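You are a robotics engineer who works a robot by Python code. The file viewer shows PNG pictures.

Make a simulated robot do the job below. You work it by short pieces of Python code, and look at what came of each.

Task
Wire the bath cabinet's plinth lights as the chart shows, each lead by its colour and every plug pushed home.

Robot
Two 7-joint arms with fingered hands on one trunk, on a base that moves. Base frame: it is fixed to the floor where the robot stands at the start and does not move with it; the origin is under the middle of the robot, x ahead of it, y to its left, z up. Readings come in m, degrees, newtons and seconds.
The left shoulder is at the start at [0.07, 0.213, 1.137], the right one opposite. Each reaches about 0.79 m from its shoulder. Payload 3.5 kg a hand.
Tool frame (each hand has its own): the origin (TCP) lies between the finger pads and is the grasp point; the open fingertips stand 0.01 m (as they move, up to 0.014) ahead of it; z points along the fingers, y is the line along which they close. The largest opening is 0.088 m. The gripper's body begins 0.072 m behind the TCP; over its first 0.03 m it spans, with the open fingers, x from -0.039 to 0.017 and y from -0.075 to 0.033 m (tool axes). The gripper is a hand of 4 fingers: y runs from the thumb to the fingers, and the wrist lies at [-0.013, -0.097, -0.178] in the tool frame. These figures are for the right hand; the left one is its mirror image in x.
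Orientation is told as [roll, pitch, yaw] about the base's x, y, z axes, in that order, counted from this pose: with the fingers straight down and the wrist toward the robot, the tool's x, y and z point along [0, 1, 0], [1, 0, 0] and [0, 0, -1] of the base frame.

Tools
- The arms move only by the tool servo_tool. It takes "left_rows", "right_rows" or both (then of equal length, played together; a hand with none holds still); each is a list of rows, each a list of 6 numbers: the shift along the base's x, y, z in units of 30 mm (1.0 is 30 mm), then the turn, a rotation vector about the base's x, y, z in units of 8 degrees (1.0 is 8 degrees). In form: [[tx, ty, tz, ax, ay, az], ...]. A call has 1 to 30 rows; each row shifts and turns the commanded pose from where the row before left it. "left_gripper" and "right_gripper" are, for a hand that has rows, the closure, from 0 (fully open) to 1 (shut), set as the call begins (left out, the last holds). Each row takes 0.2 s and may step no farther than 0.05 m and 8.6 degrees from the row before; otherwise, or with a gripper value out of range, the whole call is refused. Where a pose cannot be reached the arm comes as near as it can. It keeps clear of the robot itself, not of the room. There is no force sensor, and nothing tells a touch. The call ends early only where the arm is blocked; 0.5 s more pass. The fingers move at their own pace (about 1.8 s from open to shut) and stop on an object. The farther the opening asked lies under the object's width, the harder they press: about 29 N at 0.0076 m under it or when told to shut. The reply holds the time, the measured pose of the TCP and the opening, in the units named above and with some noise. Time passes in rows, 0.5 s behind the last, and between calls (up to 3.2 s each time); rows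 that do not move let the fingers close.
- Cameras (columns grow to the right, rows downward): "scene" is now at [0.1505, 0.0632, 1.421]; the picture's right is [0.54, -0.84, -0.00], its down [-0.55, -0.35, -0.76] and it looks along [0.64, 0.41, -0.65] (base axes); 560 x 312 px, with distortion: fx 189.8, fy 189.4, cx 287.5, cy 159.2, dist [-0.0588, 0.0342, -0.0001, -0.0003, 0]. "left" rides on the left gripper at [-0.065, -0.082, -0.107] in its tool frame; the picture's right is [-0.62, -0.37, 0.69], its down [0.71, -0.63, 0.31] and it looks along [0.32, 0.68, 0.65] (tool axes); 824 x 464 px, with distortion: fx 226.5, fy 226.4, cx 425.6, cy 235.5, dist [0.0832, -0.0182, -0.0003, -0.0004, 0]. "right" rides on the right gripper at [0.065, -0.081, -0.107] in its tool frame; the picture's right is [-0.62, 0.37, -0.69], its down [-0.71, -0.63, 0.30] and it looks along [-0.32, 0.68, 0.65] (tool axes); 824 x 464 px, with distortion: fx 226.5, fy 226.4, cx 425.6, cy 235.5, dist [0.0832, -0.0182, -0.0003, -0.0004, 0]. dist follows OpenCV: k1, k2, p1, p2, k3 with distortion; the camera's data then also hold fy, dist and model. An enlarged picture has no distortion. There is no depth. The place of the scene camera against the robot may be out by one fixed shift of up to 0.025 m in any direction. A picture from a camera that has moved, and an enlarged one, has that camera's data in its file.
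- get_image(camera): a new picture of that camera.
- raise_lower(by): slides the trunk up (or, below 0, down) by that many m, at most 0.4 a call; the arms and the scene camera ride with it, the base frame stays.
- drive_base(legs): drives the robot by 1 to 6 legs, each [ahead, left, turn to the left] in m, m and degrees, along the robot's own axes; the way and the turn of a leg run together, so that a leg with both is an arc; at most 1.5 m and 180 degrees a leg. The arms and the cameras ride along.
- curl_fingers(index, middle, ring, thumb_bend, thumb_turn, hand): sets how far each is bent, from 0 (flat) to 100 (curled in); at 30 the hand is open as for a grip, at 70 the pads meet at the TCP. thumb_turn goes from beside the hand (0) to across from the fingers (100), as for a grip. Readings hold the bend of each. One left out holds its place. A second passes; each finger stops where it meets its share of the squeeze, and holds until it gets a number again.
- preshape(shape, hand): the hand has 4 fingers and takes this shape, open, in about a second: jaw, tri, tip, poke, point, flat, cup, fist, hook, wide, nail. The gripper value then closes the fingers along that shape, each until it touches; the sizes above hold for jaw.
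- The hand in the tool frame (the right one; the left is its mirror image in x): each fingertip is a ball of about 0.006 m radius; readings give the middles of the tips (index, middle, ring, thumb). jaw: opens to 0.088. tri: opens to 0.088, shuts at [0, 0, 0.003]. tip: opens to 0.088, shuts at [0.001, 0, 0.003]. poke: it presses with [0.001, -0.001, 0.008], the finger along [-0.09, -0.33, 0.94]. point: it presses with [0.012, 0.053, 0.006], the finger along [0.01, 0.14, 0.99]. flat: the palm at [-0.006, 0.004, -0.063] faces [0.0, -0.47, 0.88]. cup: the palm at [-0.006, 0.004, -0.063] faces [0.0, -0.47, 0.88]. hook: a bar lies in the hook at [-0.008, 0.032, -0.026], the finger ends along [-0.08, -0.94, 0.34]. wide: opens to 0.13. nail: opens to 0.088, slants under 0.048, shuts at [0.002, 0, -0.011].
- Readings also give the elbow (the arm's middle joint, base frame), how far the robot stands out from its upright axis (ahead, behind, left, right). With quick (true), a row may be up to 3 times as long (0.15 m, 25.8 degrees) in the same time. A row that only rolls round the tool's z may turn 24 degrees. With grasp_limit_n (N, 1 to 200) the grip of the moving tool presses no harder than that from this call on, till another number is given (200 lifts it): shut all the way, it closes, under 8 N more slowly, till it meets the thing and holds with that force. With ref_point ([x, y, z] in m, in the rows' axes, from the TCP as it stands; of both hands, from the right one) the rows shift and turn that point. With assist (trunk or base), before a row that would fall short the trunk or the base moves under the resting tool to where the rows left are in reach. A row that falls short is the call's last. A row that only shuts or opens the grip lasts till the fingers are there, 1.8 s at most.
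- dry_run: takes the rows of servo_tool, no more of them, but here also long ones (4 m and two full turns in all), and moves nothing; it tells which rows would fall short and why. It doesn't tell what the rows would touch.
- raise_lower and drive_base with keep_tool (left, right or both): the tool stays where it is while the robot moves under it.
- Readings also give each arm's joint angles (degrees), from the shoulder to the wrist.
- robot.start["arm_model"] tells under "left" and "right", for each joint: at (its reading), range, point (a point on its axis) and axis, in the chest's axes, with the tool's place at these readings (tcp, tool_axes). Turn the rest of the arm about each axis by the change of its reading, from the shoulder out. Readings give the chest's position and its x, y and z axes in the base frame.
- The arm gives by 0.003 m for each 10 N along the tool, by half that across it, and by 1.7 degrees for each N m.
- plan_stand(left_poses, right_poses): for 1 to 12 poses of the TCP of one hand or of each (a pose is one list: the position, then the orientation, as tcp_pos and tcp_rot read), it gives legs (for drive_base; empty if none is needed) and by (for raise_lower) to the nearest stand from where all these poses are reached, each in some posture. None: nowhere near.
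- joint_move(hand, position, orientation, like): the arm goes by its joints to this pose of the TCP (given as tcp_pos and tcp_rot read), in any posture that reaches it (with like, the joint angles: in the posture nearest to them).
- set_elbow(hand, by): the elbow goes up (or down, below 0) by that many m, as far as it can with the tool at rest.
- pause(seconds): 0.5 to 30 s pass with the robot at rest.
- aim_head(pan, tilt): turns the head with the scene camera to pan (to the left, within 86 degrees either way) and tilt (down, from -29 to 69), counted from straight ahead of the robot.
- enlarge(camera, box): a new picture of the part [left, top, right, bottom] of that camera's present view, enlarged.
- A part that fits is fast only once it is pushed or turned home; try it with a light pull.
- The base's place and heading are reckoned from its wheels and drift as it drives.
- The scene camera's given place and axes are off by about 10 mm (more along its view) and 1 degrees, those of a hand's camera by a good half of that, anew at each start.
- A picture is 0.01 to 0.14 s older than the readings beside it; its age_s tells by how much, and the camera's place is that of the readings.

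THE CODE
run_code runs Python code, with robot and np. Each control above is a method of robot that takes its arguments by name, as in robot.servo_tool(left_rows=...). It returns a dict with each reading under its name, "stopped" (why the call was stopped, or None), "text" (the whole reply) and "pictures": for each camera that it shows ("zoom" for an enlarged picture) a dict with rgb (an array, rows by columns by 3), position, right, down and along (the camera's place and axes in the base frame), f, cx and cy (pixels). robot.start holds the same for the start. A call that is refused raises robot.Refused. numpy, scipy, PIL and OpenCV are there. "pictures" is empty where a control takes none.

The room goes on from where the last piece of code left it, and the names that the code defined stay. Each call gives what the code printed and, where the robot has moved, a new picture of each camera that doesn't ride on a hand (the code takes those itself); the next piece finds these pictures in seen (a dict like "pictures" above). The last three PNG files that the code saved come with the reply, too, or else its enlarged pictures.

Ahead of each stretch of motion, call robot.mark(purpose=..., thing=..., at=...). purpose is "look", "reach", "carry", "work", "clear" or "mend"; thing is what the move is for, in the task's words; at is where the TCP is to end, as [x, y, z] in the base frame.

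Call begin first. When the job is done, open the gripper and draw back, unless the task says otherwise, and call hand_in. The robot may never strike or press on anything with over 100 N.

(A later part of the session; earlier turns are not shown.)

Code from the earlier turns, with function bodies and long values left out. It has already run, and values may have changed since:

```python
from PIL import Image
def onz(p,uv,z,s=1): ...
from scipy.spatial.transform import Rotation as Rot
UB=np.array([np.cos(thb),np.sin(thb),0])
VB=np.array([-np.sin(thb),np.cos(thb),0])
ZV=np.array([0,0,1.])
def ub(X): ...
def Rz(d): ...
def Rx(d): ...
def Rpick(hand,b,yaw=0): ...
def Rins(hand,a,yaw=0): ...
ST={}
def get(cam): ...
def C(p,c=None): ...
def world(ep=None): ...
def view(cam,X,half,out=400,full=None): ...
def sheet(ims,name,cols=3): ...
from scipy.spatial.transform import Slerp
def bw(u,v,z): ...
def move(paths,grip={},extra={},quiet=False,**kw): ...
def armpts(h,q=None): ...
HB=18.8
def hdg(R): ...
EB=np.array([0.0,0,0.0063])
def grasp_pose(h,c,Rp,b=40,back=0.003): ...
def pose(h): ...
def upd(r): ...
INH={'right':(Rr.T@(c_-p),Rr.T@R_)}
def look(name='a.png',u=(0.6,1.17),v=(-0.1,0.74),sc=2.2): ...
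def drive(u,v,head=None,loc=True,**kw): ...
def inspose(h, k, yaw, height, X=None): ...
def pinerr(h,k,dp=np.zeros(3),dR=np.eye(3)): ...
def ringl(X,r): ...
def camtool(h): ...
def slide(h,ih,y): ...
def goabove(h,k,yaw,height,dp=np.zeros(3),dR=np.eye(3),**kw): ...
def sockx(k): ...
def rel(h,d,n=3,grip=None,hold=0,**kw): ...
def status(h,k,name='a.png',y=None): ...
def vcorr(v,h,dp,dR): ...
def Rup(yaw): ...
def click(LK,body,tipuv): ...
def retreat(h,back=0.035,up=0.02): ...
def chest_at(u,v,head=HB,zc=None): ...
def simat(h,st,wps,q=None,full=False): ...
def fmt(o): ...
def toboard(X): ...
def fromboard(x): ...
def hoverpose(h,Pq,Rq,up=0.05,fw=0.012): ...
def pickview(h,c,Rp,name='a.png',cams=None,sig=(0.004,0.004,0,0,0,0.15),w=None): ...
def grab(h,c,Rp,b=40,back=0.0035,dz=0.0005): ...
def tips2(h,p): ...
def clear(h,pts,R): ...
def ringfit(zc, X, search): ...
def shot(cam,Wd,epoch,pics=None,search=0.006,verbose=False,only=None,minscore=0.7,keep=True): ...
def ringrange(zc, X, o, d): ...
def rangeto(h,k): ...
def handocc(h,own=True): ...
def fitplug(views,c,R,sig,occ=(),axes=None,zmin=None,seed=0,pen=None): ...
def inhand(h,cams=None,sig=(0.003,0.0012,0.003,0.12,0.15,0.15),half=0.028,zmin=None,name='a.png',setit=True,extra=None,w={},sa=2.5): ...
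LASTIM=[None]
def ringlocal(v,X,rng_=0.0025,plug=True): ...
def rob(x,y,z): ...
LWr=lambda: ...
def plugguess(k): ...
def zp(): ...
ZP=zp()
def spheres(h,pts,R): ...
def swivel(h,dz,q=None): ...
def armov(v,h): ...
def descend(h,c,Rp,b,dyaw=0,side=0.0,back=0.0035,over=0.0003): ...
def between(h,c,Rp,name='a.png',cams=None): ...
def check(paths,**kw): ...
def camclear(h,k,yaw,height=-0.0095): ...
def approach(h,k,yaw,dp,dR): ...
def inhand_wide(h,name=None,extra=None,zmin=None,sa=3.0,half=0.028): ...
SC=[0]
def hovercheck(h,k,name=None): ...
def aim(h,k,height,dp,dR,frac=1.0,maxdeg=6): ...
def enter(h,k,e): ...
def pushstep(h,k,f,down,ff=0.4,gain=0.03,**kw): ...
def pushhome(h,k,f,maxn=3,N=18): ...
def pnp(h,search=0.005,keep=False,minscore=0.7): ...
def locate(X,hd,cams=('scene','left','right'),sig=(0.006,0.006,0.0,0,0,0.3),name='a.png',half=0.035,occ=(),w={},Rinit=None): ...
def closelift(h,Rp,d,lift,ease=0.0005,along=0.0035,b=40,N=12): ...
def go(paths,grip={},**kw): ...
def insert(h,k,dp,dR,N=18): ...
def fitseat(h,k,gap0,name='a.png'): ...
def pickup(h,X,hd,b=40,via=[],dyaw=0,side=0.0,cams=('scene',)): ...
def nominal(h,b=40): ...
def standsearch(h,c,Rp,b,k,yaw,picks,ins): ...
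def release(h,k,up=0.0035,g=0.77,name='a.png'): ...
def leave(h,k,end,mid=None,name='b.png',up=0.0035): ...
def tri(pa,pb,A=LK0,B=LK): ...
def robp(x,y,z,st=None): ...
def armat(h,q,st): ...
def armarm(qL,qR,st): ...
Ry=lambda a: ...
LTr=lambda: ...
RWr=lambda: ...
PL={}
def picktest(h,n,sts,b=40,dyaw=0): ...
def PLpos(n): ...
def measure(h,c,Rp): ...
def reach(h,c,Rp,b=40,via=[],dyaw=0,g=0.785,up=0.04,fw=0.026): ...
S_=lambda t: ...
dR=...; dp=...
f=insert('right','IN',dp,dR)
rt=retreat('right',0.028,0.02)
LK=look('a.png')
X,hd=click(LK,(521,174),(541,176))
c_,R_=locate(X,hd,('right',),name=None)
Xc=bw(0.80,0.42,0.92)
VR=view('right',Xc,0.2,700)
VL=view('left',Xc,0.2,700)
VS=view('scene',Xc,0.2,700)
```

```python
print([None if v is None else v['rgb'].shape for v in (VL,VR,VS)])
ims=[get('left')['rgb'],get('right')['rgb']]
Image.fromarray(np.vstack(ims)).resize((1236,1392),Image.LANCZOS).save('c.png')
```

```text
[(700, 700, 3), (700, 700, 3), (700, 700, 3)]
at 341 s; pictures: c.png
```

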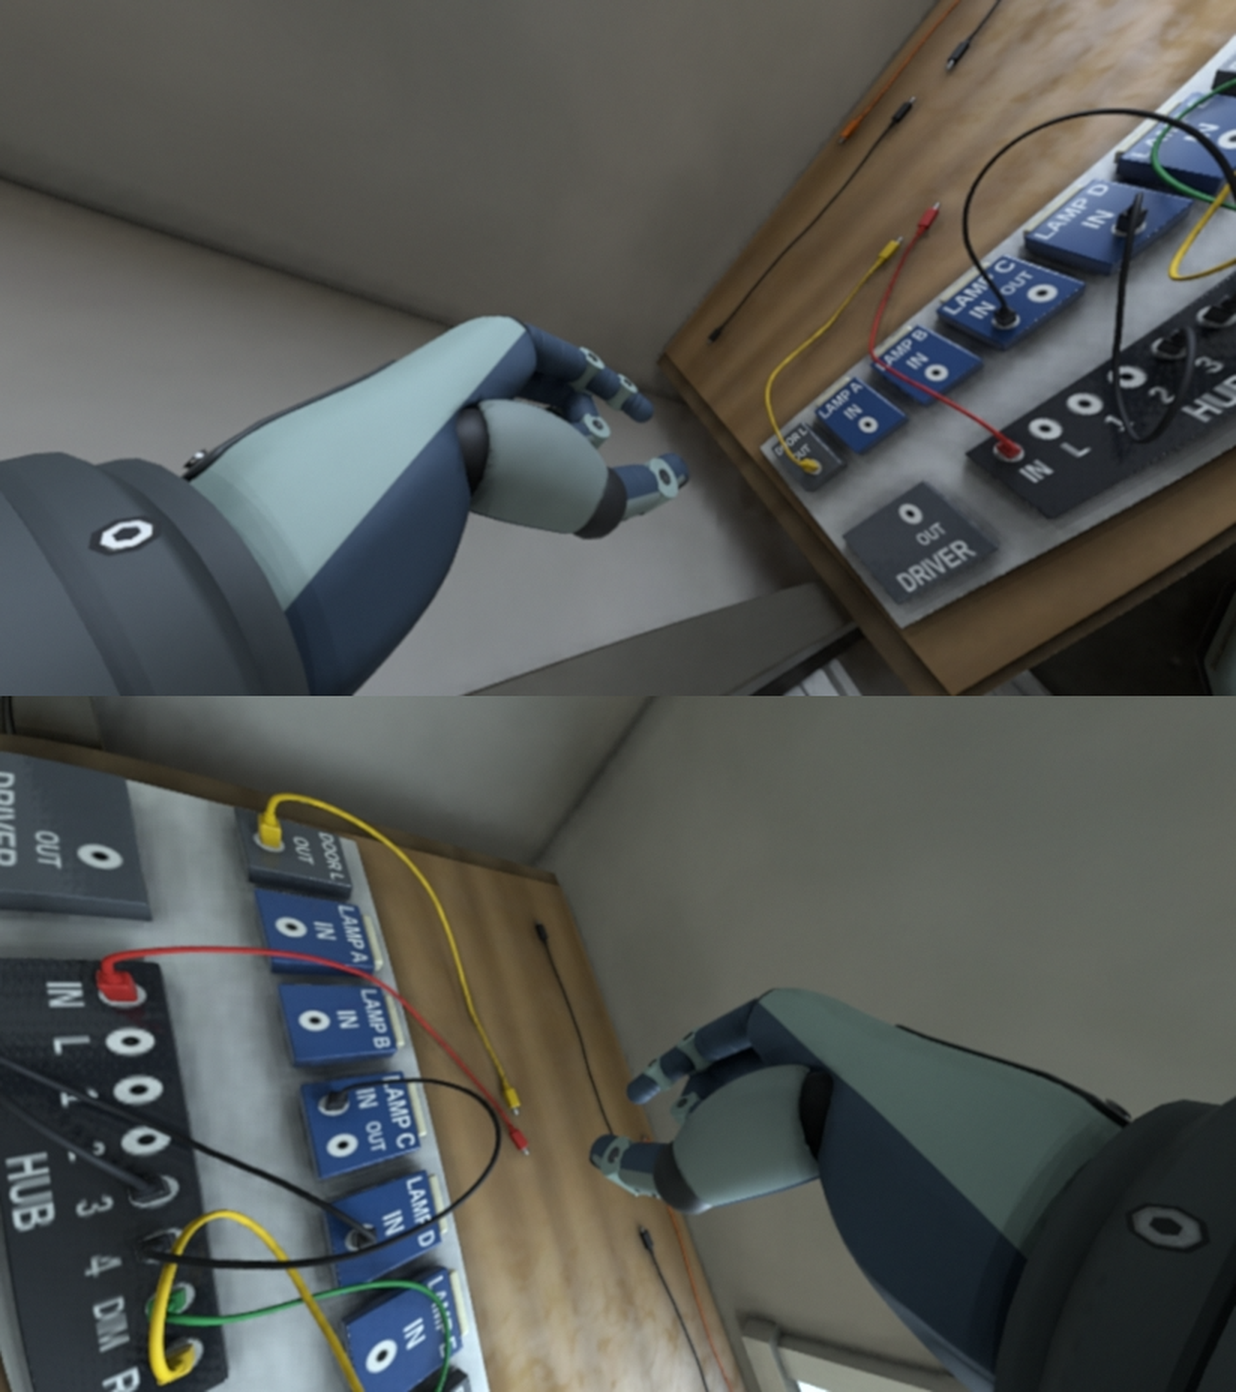

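```python
print([n for n in ('proj','ray','project','rays','unproj') if n in globals()])
FL=C(get('left')); FR=C(get('right'))
def rayof(F,p,sc):
    a=onz(F,p,0.8,sc); d=a-F['position']; return d/np.linalg.norm(d)
def tricurve(FA,pa,FB,pb,sa=1.5,sb=1.5):
    pb=np.array(pb,float); t=np.linspace(0,len(pb)-1,200); pbi=np.c_[np.interp(t,np.arange(len(pb)),pb[:,0]),np.interp(t,np.arange(len(pb)),pb[:,1])]
    rb=np.array([rayof(FB,p,sb) for p in pbi]); out=[]; n=len(pa)
    for i,p in enumerate(pa):
        ra=rayof(FA,p,sa); nn=np.cross(ra,rb); nn/=np.linalg.norm(nn,axis=1)[:,None]; e=np.abs(nn@(FB['position']-FA['position']))+0.012*np.abs(t/t[-1]-i/(n-1))
        j=e.argmin(); s_=np.linalg.lstsq(np.c_[ra,-rb[j]],FB['position']-FA['position'],rcond=None)[0]; out.append(FA['position']+s_[0]*ra)
    return np.array(out)
LOOP=tricurve(FL,[(1000,310),(975,265),(965,215),(975,170),(1010,135),(1060,115),(1110,110),(1160,120),(1200,145),(1232,190)],FR,[(335,400),(380,385),(420,384),(470,396),(497,430),(492,470),(460,505),(410,535),(350,557),(280,567),(200,566),(150,555)])
print(np.array([ub(x) for x in LOOP]).round(3))
Image.fromarray(np.zeros((9,9,3),np.uint8)).save('z.png')
```

```text
['proj', 'ray']
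[[0.77  0.437 0.89 ]
 [0.795 0.427 0.947]
 [0.82  0.404 0.981]
 [0.839 0.372 0.991]
 [0.813 0.37  1.038]
 [0.803 0.346 1.027]
 [0.784 0.335 1.02 ]
 [0.76  0.331 1.01 ]
 [0.738 0.333 0.994]
 [0.711 0.344 0.975]]
at 341 s; pictures: z.png
```

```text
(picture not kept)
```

```python
c_,hd=PLpos('redR'); Pq,Rq=grasp_pose('left',c_,Rz(hd),40); nominal('left',40)
for st in [(0.28,0.36,HB),(0.25,0.36,HB),(0.26,0.38,HB-5),(0.24,0.38,HB-10),(0.22,0.40,HB-10),(0.20,0.40,HB-15),(0.20,0.40,HB-20)]:
    o=simat('left',st,[(Pq+0.16*ZV+0.06*UB+0.04*VB,Rq),(Pq+0.07*ZV+0.045*UB,Rq),(Pq,Rq),(bw(0.93,0.47,1.0),Rq)]); print(np.round(np.array(st)-[0,0,HB],2),fmt(o))
    for st2 in [st,(0.17,0.36,HB)]:
        o2=simat('left',st2,[(bw(0.8,0.53,1.03),Rins('left',10,HB-20)),inspose('left','driver',55,0.08),inspose('left','driver',55,-0.015)],o[-1]['q']); print('       ',fmt(o2[1:]))
Image.fromarray(np.zeros((10,9,3),np.uint8)).save('z.png')
```

```text
[0.28 0.36 0.  ] m28 q4= 68 w0.17 c0.36 b0.18 ez1.25 | m22 q4= 65 w0.17 c0.33 b0.09 ez1.20 | m23 q4= 73 w0.19 c0.33 b0.02 ez1.17 | m39 q4= 91 w0.10 c0.34 b0.03 ez1.31
        FAIL42 q4=143 w0.05 c0.47 b0.13 ez1.33 | FAIL39 q4=143 w-0.01 c0.58 b0.03 ez1.21
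        m13 q4=131 w0.08 c0.47 b0.13 ez1.36 | m21 q4=123 w0.07 c0.58 b0.03 ez1.27
[0.25 0.36 0.  ] m26 q4= 54 w0.18 c0.36 b0.18 ez1.22 | m21 q4= 51 w0.18 c0.33 b0.09 ez1.17 | m22 q4= 62 w0.19 c0.33 b0.02 ez1.15 | m39 q4= 82 w0.11 c0.34 b0.03 ez1.29
        FAIL18 q4=143 w0.06 c0.47 b0.13 ez1.34 | FAIL15 q4=138 w0.04 c0.58 b0.03 ez1.23
        m13 q4=131 w0.08 c0.47 b0.13 ez1.36 | m21 q4=123 w0.07 c0.58 b0.03 ez1.27
[ 0.26  0.38 -5.  ] m31 q4= 66 w0.16 c0.36 b0.18 ez1.25 | m25 q4= 63 w0.17 c0.33 b0.09 ez1.20 | m26 q4= 71 w0.18 c0.33 b0.02 ez1.17 | m39 q4= 90 w0.10 c0.34 b0.03 ez1.31
        FAIL46 q4=143 w0.05 c0.47 b0.13 ez1.32 | FAIL42 q4=143 w-0.01 c0.58 b0.03 ez1.21
        m13 q4=131 w0.08 c0.47 b0.13 ez1.36 | m21 q4=123 w0.07 c0.58 b0.03 ez1.27
[  0.24   0.38 -10.  ] m36 q4= 66 w0.17 c0.33 b0.18 ez1.25 | m31 q4= 63 w0.17 c0.33 b0.09 ez1.20 | m31 q4= 71 w0.18 c0.33 b0.02 ez1.17 | m38 q4= 90 w0.10 c0.34 b0.03 ez1.30
        FAIL41 q4=143 w0.05 c0.47 b0.13 ez1.32 | FAIL38 q4=143 w-0.01 c0.58 b0.03 ez1.21
        m13 q4=131 w0.08 c0.47 b0.13 ez1.36 | m21 q4=123 w0.07 c0.58 b0.03 ez1.27
[  0.22   0.4  -10.  ] m32 q4= 55 w0.16 c0.34 b0.18 ez1.23 | m27 q4= 51 w0.16 c0.33 b0.09 ez1.17 | m28 q4= 61 w0.16 c0.33 b0.02 ez1.15 | m42 q4= 83 w0.10 c0.34 b0.03 ez1.29
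        FAIL30 q4=143 w0.06 c0.47 b0.13 ez1.32 | FAIL27 q4=141 w0.01 c0.58 b0.03 ez1.22
        m13 q4=131 w0.08 c0.47 b0.13 ez1.36 | m21 q4=123 w0.07 c0.58 b0.03 ez1.27
[  0.2   0.4 -15. ] m38 q4= 54 w0.17 c0.30 b0.18 ez1.22 | m33 q4= 51 w0.17 c0.33 b0.09 ez1.17 | m34 q4= 61 w0.17 c0.33 b0.02 ez1.15 | m41 q4= 82 w0.10 c0.34 b0.03 ez1.29
        FAIL26 q4=143 w0.06 c0.47 b0.13 ez1.32 | FAIL22 q4=140 w0.02 c0.58 b0.03 ez1.22
        m13 q4=131 w0.08 c0.47 b0.13 ez1.36 | m21 q4=123 w0.07 c0.58 b0.03 ez1.27
[  0.2   0.4 -20. ] m45 q4= 63 w0.17 c0.27 b0.18 ez1.24 | m40 q4= 60 w0.17 c0.33 b0.09 ez1.19 | m40 q4= 69 w0.19 c0.33 b0.02 ez1.17 | m35 q4= 88 w0.10 c0.34 b0.03 ez1.30
        FAIL35 q4=143 w0.01 c0.47 b0.13 ez1.35 | FAIL32 q4=142 w-0.04 c0.58 b0.03 ez1.21
        m13 q4=131 w0.08 c0.47 b0.13 ez1.36 | m21 q4=123 w0.07 c0.58 b0.03 ez1.27
at 341 s; pictures: z.png
```

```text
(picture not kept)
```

```python
for st in [(0.21,0.34,HB),(0.22,0.32,HB),(0.21,0.30,HB),(0.215,0.28,HB),(0.20,0.30,HB-4)]:
    o=simat('left',st,[(Pq+0.16*ZV+0.04*UB+0.04*VB,Rq),(Pq+0.07*ZV+0.03*UB,Rq),(Pq,Rq),(bw(0.92,0.47,1.0),Rq)]); print(np.round(np.array(st)-[0,0,HB],3),fmt(o))
    for yaw in (40,50):
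        o2=simat('left',st,[(bw(0.8,0.53,1.03),Rins('left',10,HB-20)),inspose('left','driver',yaw,0.07),inspose('left','driver',yaw,-0.015)],o[-1]['q']); print('       ',yaw,fmt(o2[1:]))
Image.fromarray(np.zeros((11,9,3),np.uint8)).save('z.png')
```

```text
[0.21 0.34 0.  ] m26 q4= 44 w0.20 c0.35 b0.18 ez1.20 | m21 q4= 38 w0.20 c0.33 b0.09 ez1.14 | m22 q4= 44 w0.21 c0.33 b0.02 ez1.12 | m40 q4= 71 w0.13 c0.34 b0.03 ez1.26
        40 m 5 q4=139 w0.14 c0.46 b0.12 ez1.37 | m12 q4=132 w0.12 c0.57 b0.03 ez1.29
        50 m 6 q4=138 w0.07 c0.47 b0.12 ez1.35 | m13 q4=131 w0.02 c0.57 b0.03 ez1.26
[0.22 0.32 0.  ] m30 q4= 51 w0.20 c0.35 b0.18 ez1.22 | m25 q4= 47 w0.20 c0.33 b0.09 ez1.16 | m25 q4= 52 w0.22 c0.33 b0.02 ez1.13 | m42 q4= 74 w0.13 c0.34 b0.03 ez1.27
        40 m 4 q4=140 w0.12 c0.46 b0.12 ez1.37 | m11 q4=133 w0.07 c0.57 b0.03 ez1.27
        50 m 5 q4=139 w0.06 c0.47 b0.12 ez1.35 | m12 q4=132 w0.01 c0.57 b0.03 ez1.25
[0.21 0.3  0.  ] m31 q4= 46 w0.21 c0.34 b0.18 ez1.20 | m26 q4= 42 w0.21 c0.33 b0.09 ez1.15 | m27 q4= 48 w0.23 c0.33 b0.02 ez1.12 | m44 q4= 70 w0.14 c0.34 b0.03 ez1.26
        40 m 7 q4=137 w0.13 c0.46 b0.12 ez1.36 | m14 q4=130 w0.09 c0.57 b0.03 ez1.27
        50 m 9 q4=135 w0.09 c0.47 b0.12 ez1.35 | m16 q4=128 w0.04 c0.57 b0.03 ez1.26
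[0.215 0.28  0.   ] m34 q4= 49 w0.22 c0.33 b0.18 ez1.21 | m29 q4= 47 w0.22 c0.33 b0.09 ez1.16 | m30 q4= 52 w0.23 c0.33 b0.02 ez1.13 | m46 q4= 71 w0.15 c0.34 b0.03 ez1.26
        40 m 8 q4=136 w0.13 c0.46 b0.12 ez1.36 | m15 q4=129 w0.08 c0.57 b0.03 ez1.27
        50 m10 q4=134 w0.09 c0.47 b0.12 ez1.35 | m17 q4=127 w0.04 c0.57 b0.03 ez1.26
[ 0.2  0.3 -4. ] m36 q4= 49 w0.21 c0.31 b0.18 ez1.21 | m31 q4= 46 w0.21 c0.33 b0.09 ez1.16 | m32 q4= 51 w0.23 c0.33 b0.02 ez1.13 | m47 q4= 71 w0.14 c0.34 b0.03 ez1.26
        40 m 7 q4=137 w0.12 c0.46 b0.12 ez1.36 | m14 q4=130 w0.07 c0.57 b0.03 ez1.27
        50 m 9 q4=135 w0.08 c0.47 b0.12 ez1.35 | m16 q4=128 w0.03 c0.57 b0.03 ez1.25
at 341 s; pictures: z.png
```

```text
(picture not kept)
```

```python
def reach(h,c,Rp,b=40,via=[],dyaw=0,g=0.785,up=0.04,fw=0.026,pre=None):
    Pq,Rq=grasp_pose(h,c,Rz(dyaw)@Rp,b); pre=[0.13*ZV-0.03*Rq[:,1]] if pre is None else pre
    paths={h:via+[(Pq+x,Rq) for x in pre]+[hoverpose(h,Pq,Rq,up,fw)]}
    if not check({h:paths[h]+[(Pq,Rq)]}): raise RuntimeError('not clear')
    move(paths,grip={h:g},quiet=True); return measure(h,c,Rp)
def pickup(h,X,hd,b=40,via=[],dyaw=0,side=0.0,cams=('scene',),name='p.png',**kw):
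    c_,R_=(np.r_[X[:2],ZP],Rz(hd)) if not cams else locate(X,hd,cams,name=None)
    if cams and SC[0]<0.35: sheet([LASTIM[0]],name,1); raise RuntimeError('plug not found')
    cm,Rm=reach(h,c_,R_,b,via=via,dyaw=dyaw,**kw); ims=[LASTIM[0]]; out=None
    if SC[0]>0.5:
        descend(h,cm,Rm,b,dyaw,side); c3,R3_,d=between(h,cm,Rm,name=None); ims.append(LASTIM[0]); out=(R3_,d)
    sheet(ims,name,len(ims)); return out
robot.mark(purpose='reach',thing='red lead, plug for DRIVER OUT',at=c_.tolist())
drive(0.20,0.30,HB)
X,hd=PLpos('redR')
out=pickup('left',X,hd,40,via=[(bw(0.92,0.37,1.15),Rpick('left',25,HB))],cams=(),pre=[0.16*ZV+0.04*UB+0.03*VB,0.075*ZV+0.022*UB+0.005*VB],fw=0.018)
print(out and out[1]); LK=look('b.png')
```

```text
stand [ 0.195  0.299 18.9  ] 343.6
reloc {'scene': 6, 'left': 3, 'right': 0} shift [-2.55  3.16  0.    0.45]
left n 20 err 0.0002 margin 15 end q [88.  5. 30. 40. -3. -4. 13.] {'wall': 0.217, 'back': 0.196, 'chart': 0.324, 'board': 0.018}
arm-arm 0.219 | every row is in reach | OK
plug [0.9309 0.3501 0.8168] heading vs bench -74.4 pitch 0.0 roll 0.0 score 0.63 ['left']
plug [0.9326 0.3498 0.8142] heading vs bench -74.7 pitch 0.0 roll 0.0 score 0.63 ['left']
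left rows 6 err mm [3.2 0.1 2.3] deg [ 0.4 -0.3  0.2] w 0.0204 q [88.5, 3.7, 28.3, 41.2, -3.3, -3.2, 14.2] elbow [0.56 0.52 1.11]
plug [0.9338 0.3509 0.8151] heading vs bench -74.7 pitch 0.0 roll 0.0 score 0.63 ['left']
plug centre from pinch: along 1.4 side -0.6 up -2.4 tcp above plug z 5.6
[ 0.0014 -0.0006 -0.0024]
at 349 s; pictures: scene, a.png, p.png, b.png
```

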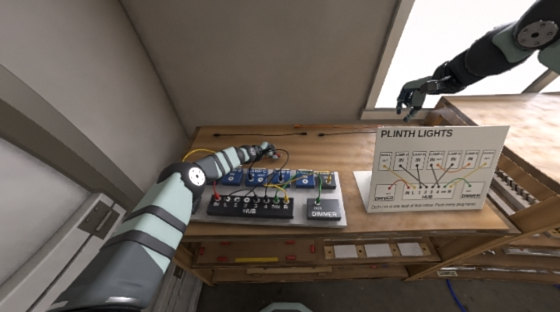

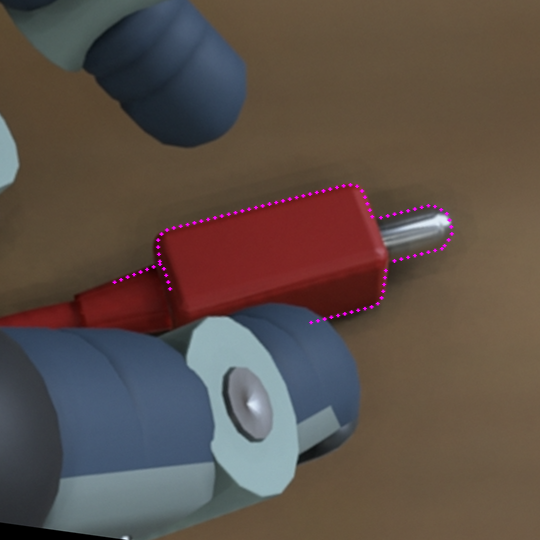

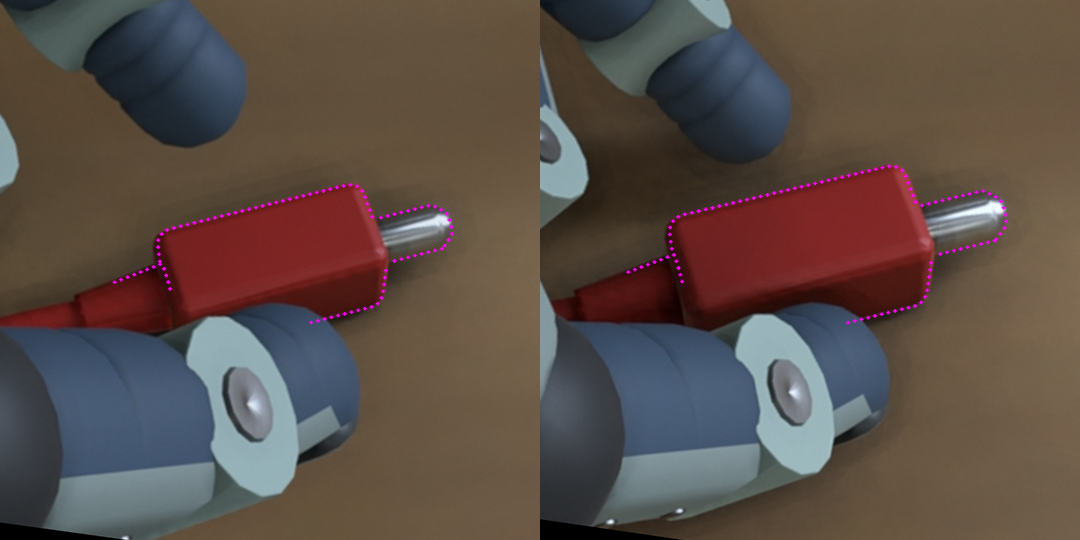

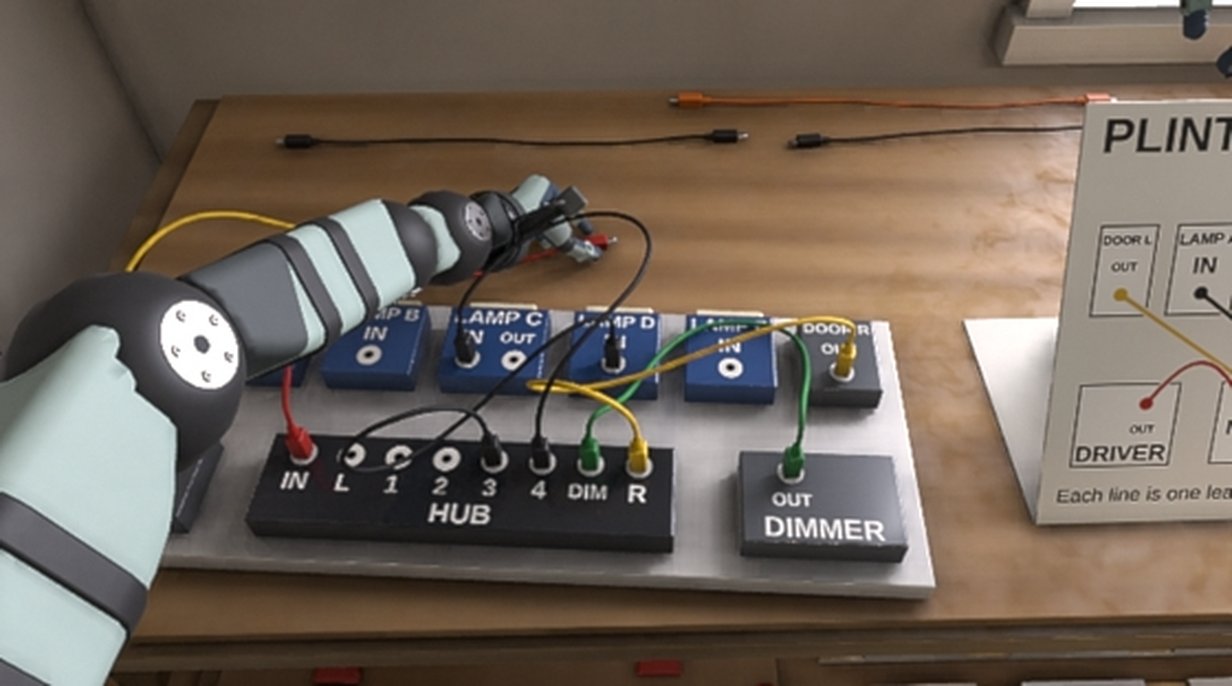

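```python
R3_,d=out; d=d.copy(); d[0]=0.0012
nominal('left',40)
robot.mark(purpose='carry',thing='red lead, plug for DRIVER OUT',at=inspose('left','driver',40,0.03)[0].tolist())
ok=closelift('left',R3_,d,0.07*ZV+0.035*VB+0.022*UB,ease=-0.0015); print(ok,ST['left_width']); LK=look('b.png')
```

```text
left in hand c [-1.7  0.2  8.4] a 50.9 ytilt 3.1 roll -1.6 up -0.6 along 2.6 score 0.71
True 0.0076
at 353 s; pictures: scene, a.png, b.png
```

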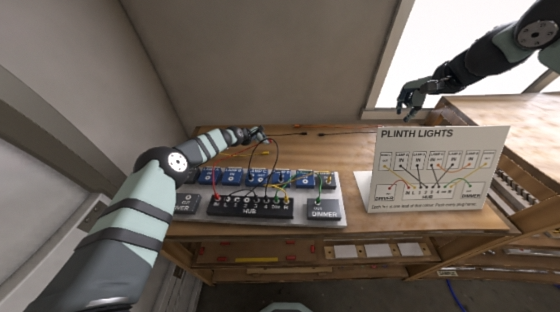

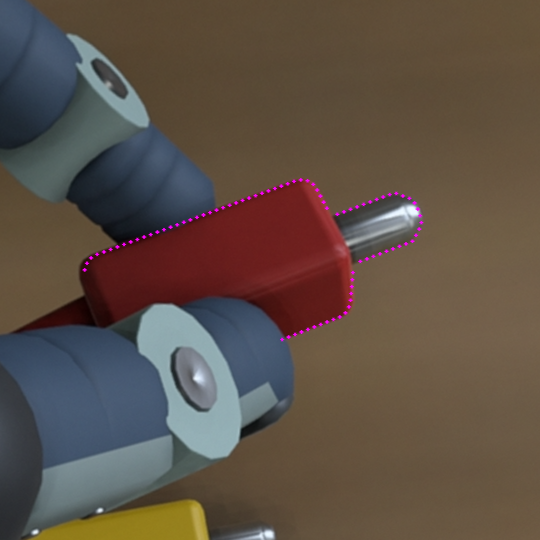

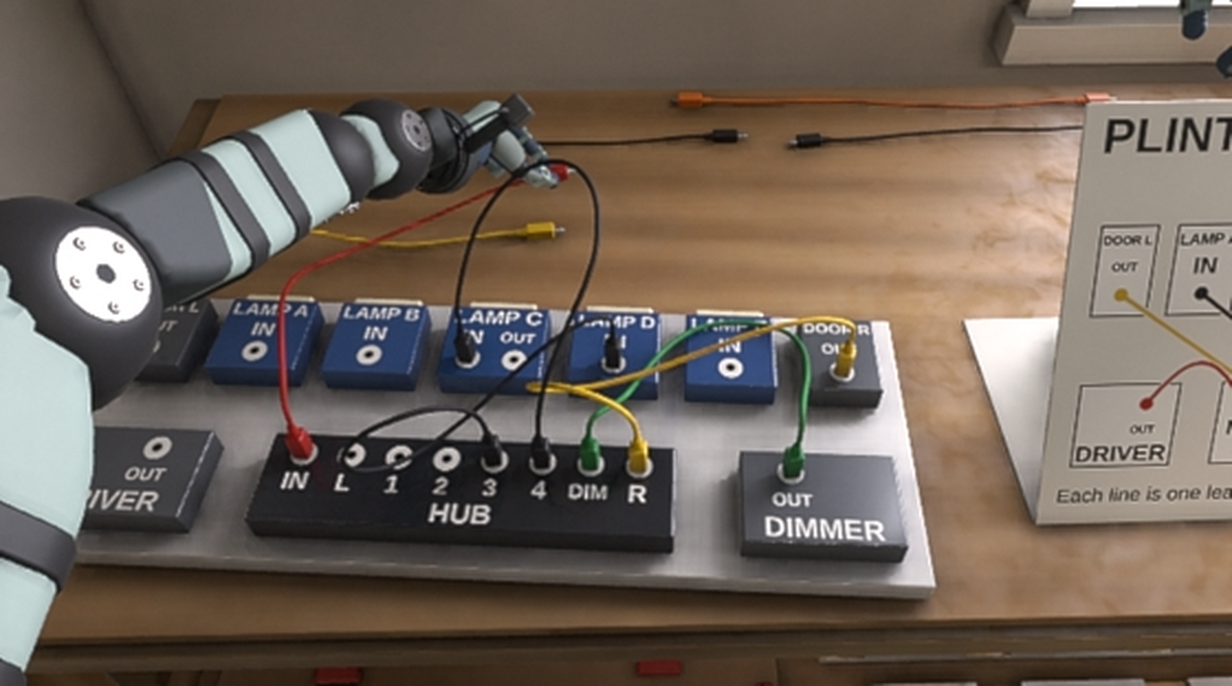

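```python
h='left'; k='driver'; yaw=40
p,Rr=pose(h); Pi,Ri=inspose(h,k,yaw,0.03)
sl=Slerp([0,1],Rot.from_matrix([Rr,Ri])); S_=lambda t: sl(t).as_matrix()
path={h:[(bw(0.93,0.45,0.99),S_(0.25)),(bw(0.81,0.55,1.03),S_(0.7)),(Pi+0.06*ZV+0.015*UB-0.01*VB,Ri),(Pi,Ri,1.6)]}
if check(path):
    move(path); print(clear(h,armpts(h),pose(h)[1]))
    dp,dR,e=hovercheck(h,k,'p.png'); f_=get(h); Image.fromarray(f_['rgb']).resize((1236,696),Image.LANCZOS).save('b.png')
```

```text
left n 22 err 0.0002 margin 10 end q [138.  17. -20. 132. -26.  51. -96.] {'wall': 0.138, 'back': 0.214, 'chart': 0.364, 'board': 0.073}
arm-arm 0.31 | every row is in reach | OK
left rows 22 err mm [-2.4  3.   0.1] deg [0.3 0.2 0. ] w 0.0073 q [138.5, 17.8, -19.4, 132.6, -26.0, 50.6, -97.7] elbow [0.47 0.62 1.33]
{'wall': np.float64(0.1356060790191504), 'back': np.float64(0.49983792192098386), 'chart': np.float64(0.5717773235527751), 'board': np.float64(0.07575307373239851)}
pnp 3 [-0.4  0.2  1.9] ring 0.83 [ 0. -0.  0.] 1.016
left in hand c [-1.7 -0.3  7.8] a 53.2 ytilt -1.2 roll -3.0 up -0.2 along 2.3 score 0.71
driver pin tip - socket (u,v,z) mm [-4.2  4.3 32.6] tilt [-4.8  1.2]
at 357 s; pictures: scene, p.png, b.png
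```

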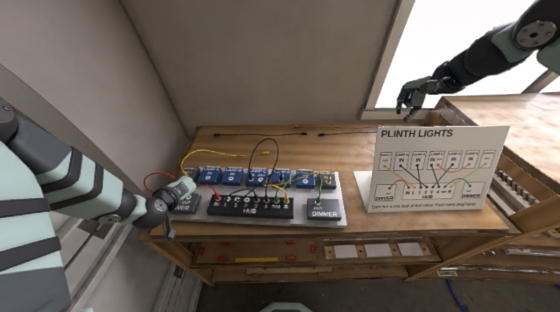

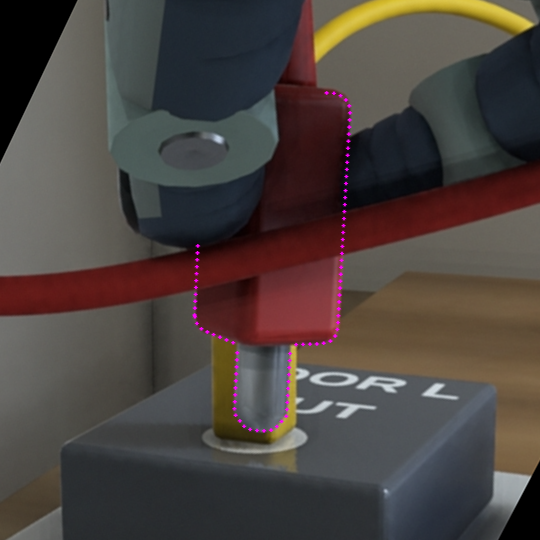

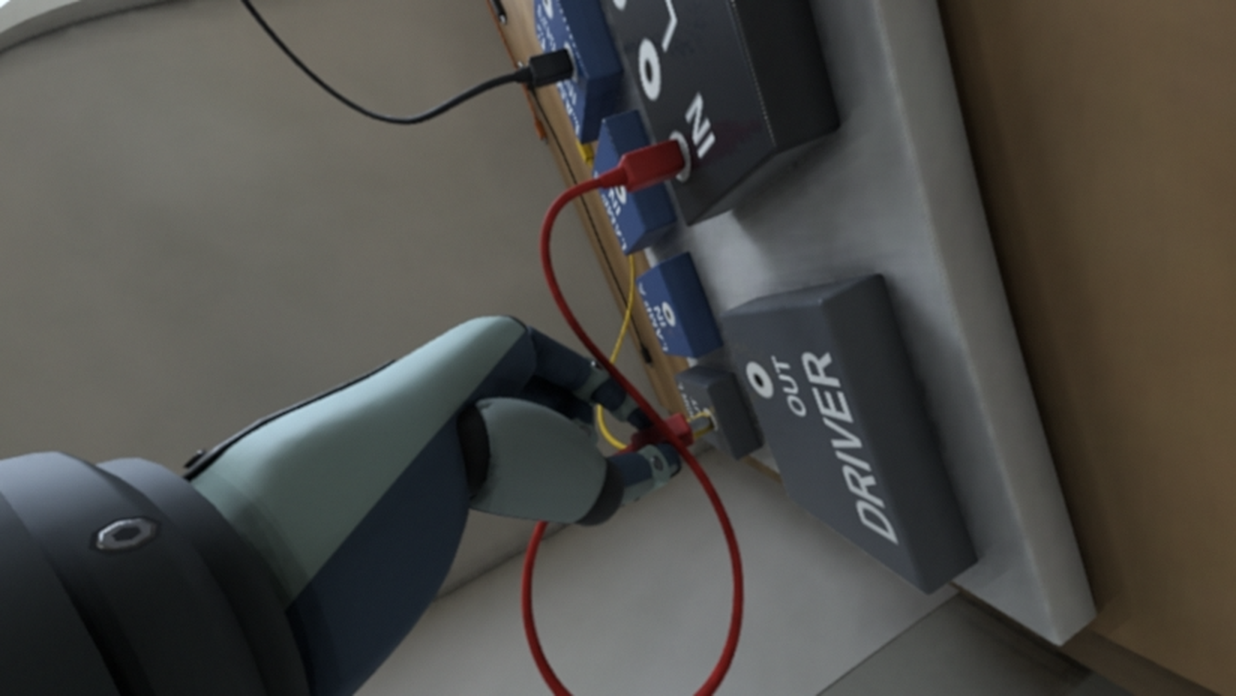

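```python
f=insert('left','driver',dp,dR); print(f and {a:f[a] for a in('gap','lean','score')},ST['left_width'],clear(h,armpts(h),pose(h)[1]))
```

```text
pnp 3 [-1.7 -0.6  1.9] ring 0.79 [ 0. -0. -0.] 1.012
left in hand c [-1.9 -0.1  8.2] a 51.3 ytilt 0.6 roll -2.8 up -0.3 along 2.7 score 0.61
driver pin tip - socket (u,v,z) mm [ 2.8 -0.3  2.7] tilt [1.3 0.7]
pnp 3 [-1.7  0.2  1.5] driver gap 9.1 mm lean [ 1.3 -0.8] tcp [-4.5 -5.1 27.6] inh [-0.4  0.7  8.9] score 0.52 ring 0.77 [ 0.1 -0.1  0. ] 1.012
{'gap': np.float64(0.009114502851762185), 'lean': array([ 0.0264, -0.005 ,  0.    ]), 'score': 0.52} 0.0073 {'wall': np.float64(0.10899881235351966), 'back': np.float64(0.5021729639706839), 'chart': np.float64(0.5641198611311181), 'board': np.float64(0.04196071911187096)}
at 360 s; pictures: scene, a.png
```

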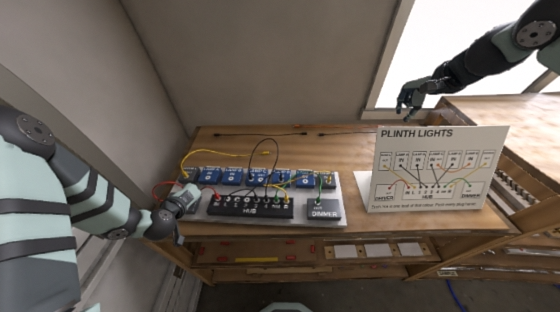

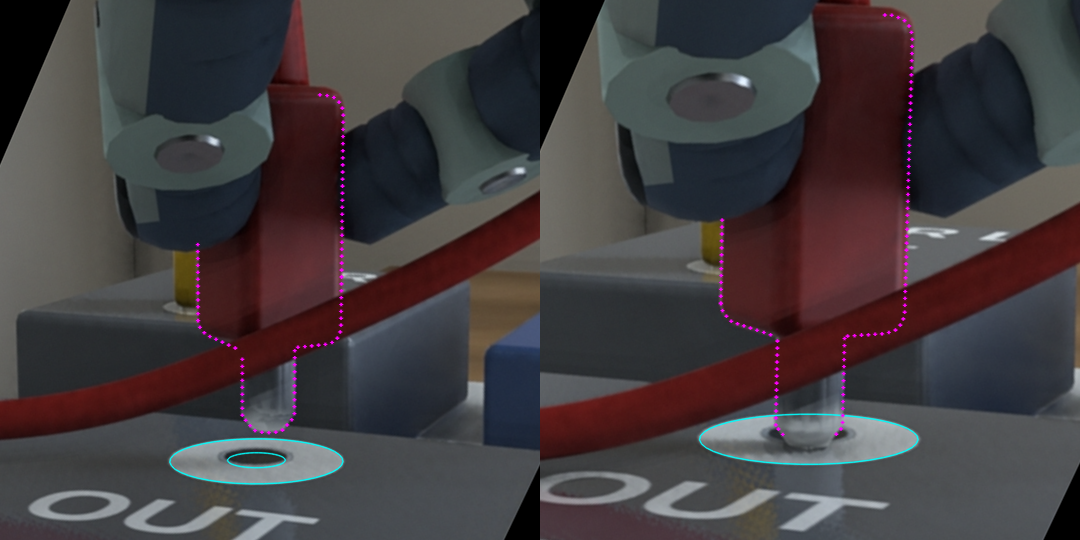

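```python
X=world()['driver']; dp_,dR_,n=pnp('left')
vs=[view('left',X-dp_+[0,0,0.003],0.009,540),view('right',X+[0,0,0.015],0.04,540),view('scene',X+[0,0,0.015],0.04,540)]
sheet(vs,'p.png',3); cam=C(get('left'))['position']; print(ub(cam+dp_-X))
```

```text
pnp 3 [-1.7  0.2  1.5] [-0.1474 -0.0564  0.0368]
at 360 s; pictures: p.png
```

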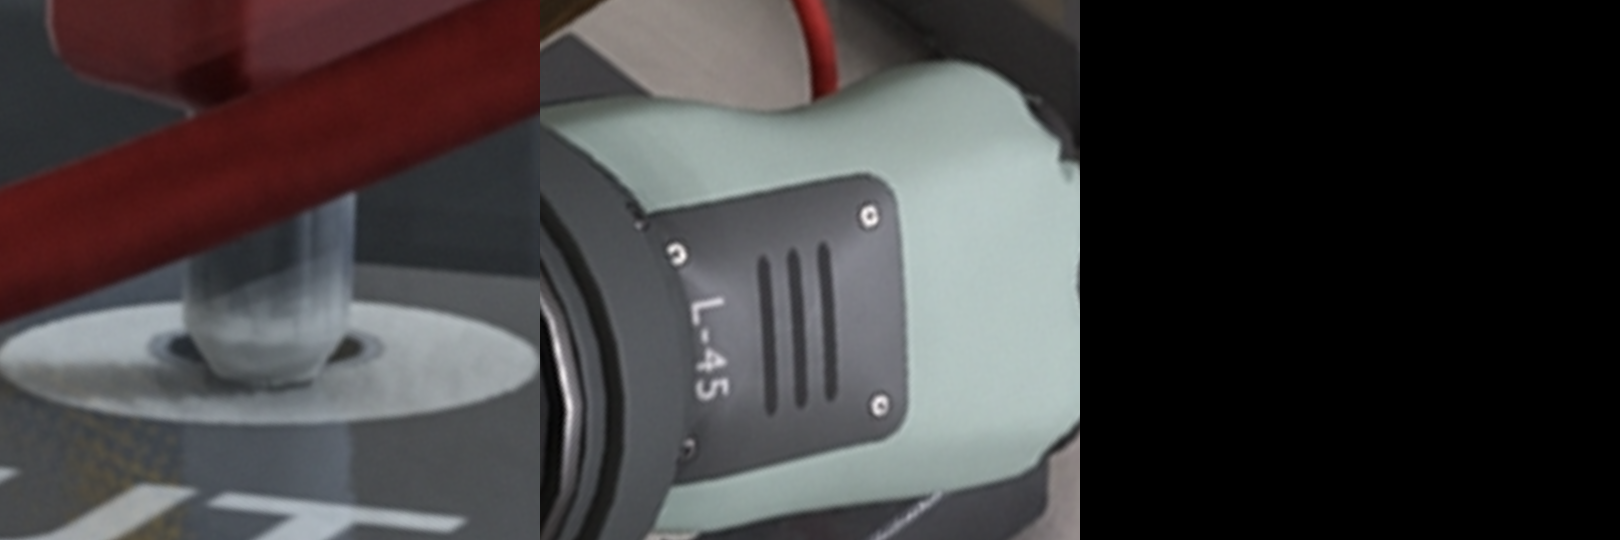

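```python
vd=0.934*UB+0.357*VB
robot.mark(purpose='mend',thing='plug into DRIVER OUT',at=(pose('left')[0]+0.0035*vd).tolist())
upd(robot.servo_tool(left_rows=[np.r_[r/0.03,0,0,0].tolist() for r in (0.0055*ZV+0.0005*vd,0.003*vd,-0.003*ZV,-0.003*ZV)]))
f=fitseat('left','driver',0.007,name=None); sheet([f['im'],view('left',X-dp_+[0,0,0.003],0.009,540)],'p.png',2)
```

```text
pnp 3 [-0.9  0.2  1.2] driver gap 7.9 mm lean [ 2.2 -1.6] tcp [-0.3 -4.3 26.1] inh [-2.2 -1.5  6.1] score 0.57 ring 0.74 [-0.  0.  0.] 1.012
at 361 s; pictures: scene, p.png
```

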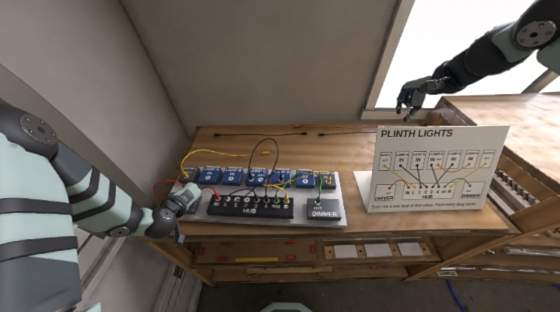

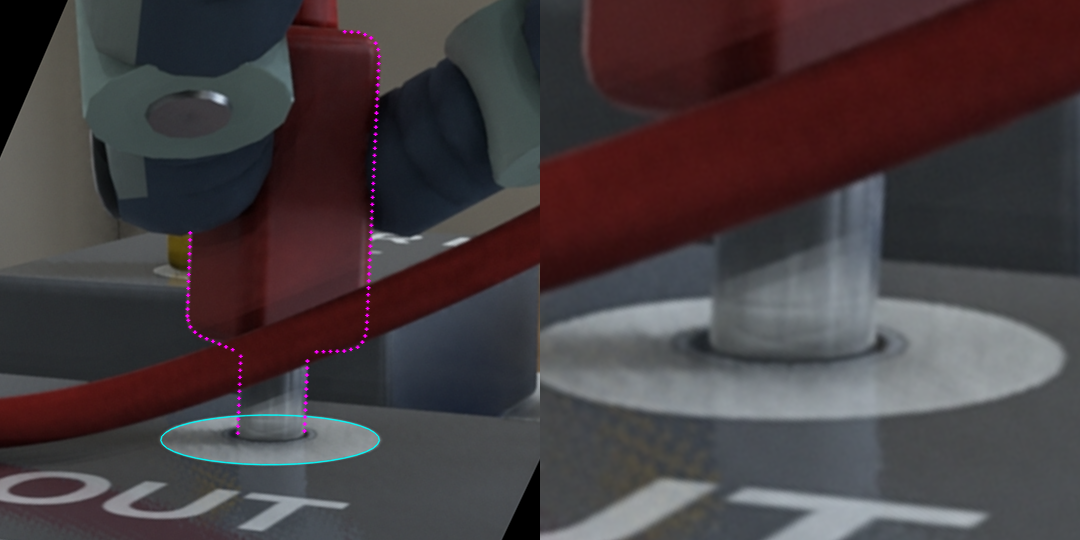

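```python
robot.mark(purpose='work',thing='plug into DRIVER OUT',at=(pose('left')[0]-0.008*ZV).tolist())
f,ims=pushhome('left','driver',f,maxn=3); sheet(ims,'p.png',len(ims)); print({a:f[a] for a in('gap','lean','score')},ST['left_width'],clear(h,armpts(h),pose(h)[1]))
```

```text
step [-1.8  1.7 -6.1]
pnp 3 [0.3 0.  1.4] driver gap 5.9 mm lean [ 3.1 -3.1] tcp [-0.9 -4.6 22.3] inh [-0.5 -0.7  5.2] score 0.55 ring 0.73 [0.  0.  0.1] 1.008
  step [-2.2  2.6 -4.1]
pnp 3 [-1.7 -1.1  2.5] driver gap 2.8 mm lean [-0.  -2.6] tcp [-3.  -4.1 18.9] inh [0.  0.2 5.5] score 0.55 ring 0.70 [ 0.1 -0.1  0. ] 1.012
  step [-1.1  2.1 -3. ]
pnp 2 [ 0.8 -0.7  1.5] driver gap 0.8 mm lean [1.8 1.1] tcp [-3.2 -2.8 17.2] inh [-0.   0.7  5.9] score 0.56 ring 0.71 [ 0.1 -0.2  0.2] 1.012
{'gap': np.float64(0.000753834952231025), 'lean': array([0.0229, 0.0277, 0.    ]), 'score': 0.56} 0.0031 {'wall': np.float64(0.10611761739141351), 'back': np.float64(0.5026514587302788), 'chart': np.float64(0.565702837454701), 'board': np.float64(0.031280117057796895)}
at 363 s; pictures: scene, p.png
```

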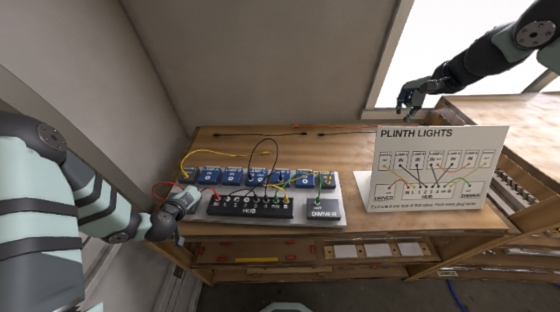

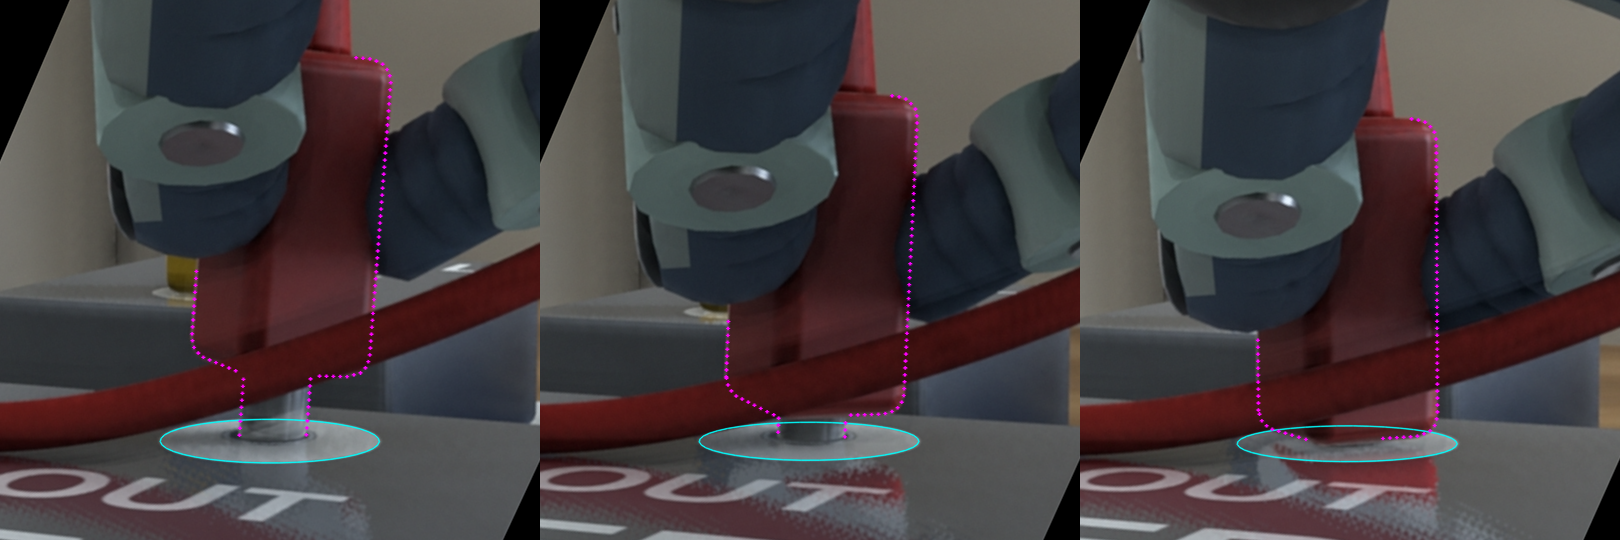

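```python
f=pushstep('left','driver',f,0.0018,ff=0.1,gain=0.015); sheet([f['im'],view('left',X-dp_+[0,0,0.003],0.011,540)],'p.png',2)
```

```text
step [-0.4 -0.1 -1.8]
pnp 2 [-1.5  0.1  1.8] driver gap 0.3 mm lean [1.3 0.9] tcp [-4.  -2.5 16.1] inh [0.5 1.4 5.7] score 0.56 ring 0.69 [ 0.  -0.   0.1] 1.008
at 364 s; pictures: scene, p.png
```

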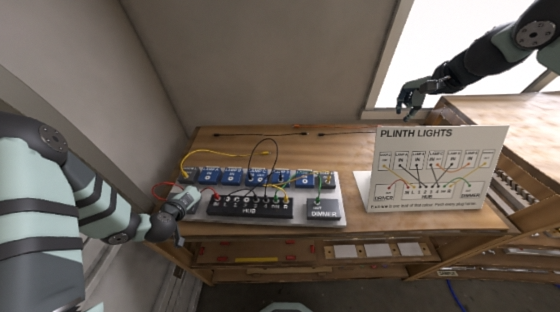

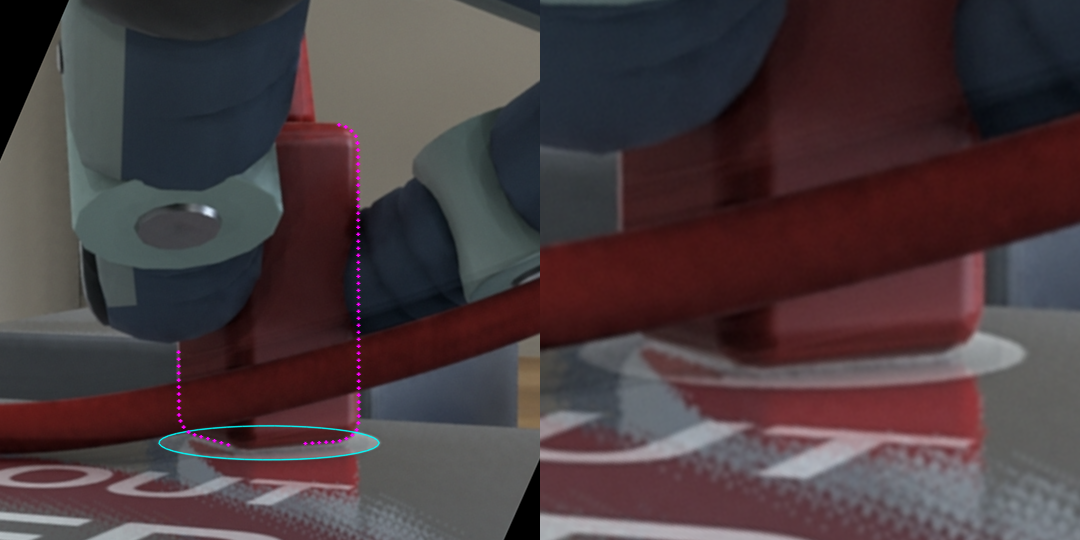

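```python
INHs=dict(INH); nominal('right',40); nominal('left',40)
def scan(h,n,sts,dyaws=(0,),bs=(40,),top=10,pitch=0,q=None):
    c,hd=PLpos(n); res=[]
    for b in bs:
      for dy in dyaws:
        Pq,Rq=grasp_pose(h,c,Rz(hd+dy),b); Rq=Rot.from_rotvec(np.radians(pitch)*np.cross(Rq[:,1],ZV)).as_matrix()@Rq; Pq=c-Rq@EB
        for st in sts:
            o=simat(h,st,[(Pq+[0,0,0.16]-0.03*Rq[:,1],Rq),(Pq,Rq)],q)[1]
            if o['err']<0.002: res.append((min(o['chart'],0.06)+0.001*min(o['q'][3]-25,10)-0.0005*abs(dy if abs(dy)<90 else dy-180),b,dy,st,o))
    for s_,b,dy,st,o in sorted(res,key=lambda r:-r[0])[:top]: print(n,'b',b,'dyaw',dy,np.round(np.array(st)-[0,0,HB,0][:len(st)],2),fmt([o]),'back %.3f'%o['back'])
    print(len(res),'reachable'); return res
import time; t0=time.time()
sts=[(0.285,v,HB+a,z) for v in (0.24,0.30,0.36) for a in (45,60) for z in (1.14,1.08)]
r=scan('right','bk2',sts,dyaws=(-10,-20,-30),top=14); print(time.time()-t0)
INH.update(INHs)
Image.fromarray(np.zeros((12,9,3),np.uint8)).save('z.png')
```

```text
bk2 b 40 dyaw -10 [ 0.28  0.36 60.    1.08] m20 q4= 22 w0.45 c0.03 b0.02 ez1.04 back 0.069
bk2 b 40 dyaw -20 [ 0.28  0.36 60.    1.14] m26 q4= 28 w0.45 c-0.01 b0.02 ez1.06 back 0.077
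bk2 b 40 dyaw -20 [ 0.28  0.36 60.    1.08] m30 q4= 32 w0.45 c-0.01 b0.02 ez1.02 back 0.077
bk2 b 40 dyaw -30 [ 0.28  0.36 60.    1.14] m26 q4= 51 w0.45 c-0.01 b0.02 ez1.06 back 0.085
bk2 b 40 dyaw -10 [ 0.28  0.36 45.    1.08] m34 q4= 36 w0.50 c-0.03 b0.02 ez1.06 back 0.069
bk2 b 40 dyaw -30 [ 0.28  0.36 60.    1.08] m24 q4= 54 w0.45 c-0.02 b0.02 ez0.99 back 0.085
bk2 b 40 dyaw -10 [ 0.28  0.3  60.    1.08] m29 q4= 33 w0.51 c-0.04 b0.02 ez1.03 back 0.069
bk2 b 40 dyaw -30 [ 0.28  0.36 45.    1.08] m 7 q4= 58 w0.50 c-0.03 b0.02 ez0.98 back 0.085
bk2 b 40 dyaw -30 [ 0.28  0.36 45.    1.14] m 2 q4= 51 w0.50 c-0.03 b0.02 ez1.02 back 0.085
bk2 b 40 dyaw -20 [ 0.28  0.24 45.    1.14] m61 q4= 64 w0.62 c-0.04 b0.02 ez1.14 back 0.077
bk2 b 40 dyaw -20 [ 0.28  0.36 45.    1.08] m 1 q4= 44 w0.50 c-0.04 b0.02 ez1.01 back 0.077
bk2 b 40 dyaw -10 [ 0.28  0.3  60.    1.14] m22 q4= 25 w0.51 c-0.04 b0.02 ez1.06 back 0.069
bk2 b 40 dyaw -10 [ 0.28  0.24 45.    1.14] m50 q4= 52 w0.62 c-0.05 b0.02 ez1.12 back 0.069
bk2 b 40 dyaw -30 [ 0.28  0.3  60.    1.14] m21 q4= 62 w0.51 c-0.04 b0.02 ez1.02 back 0.085
31 reachable
4.706361532211304
at 364 s; pictures: z.png
```

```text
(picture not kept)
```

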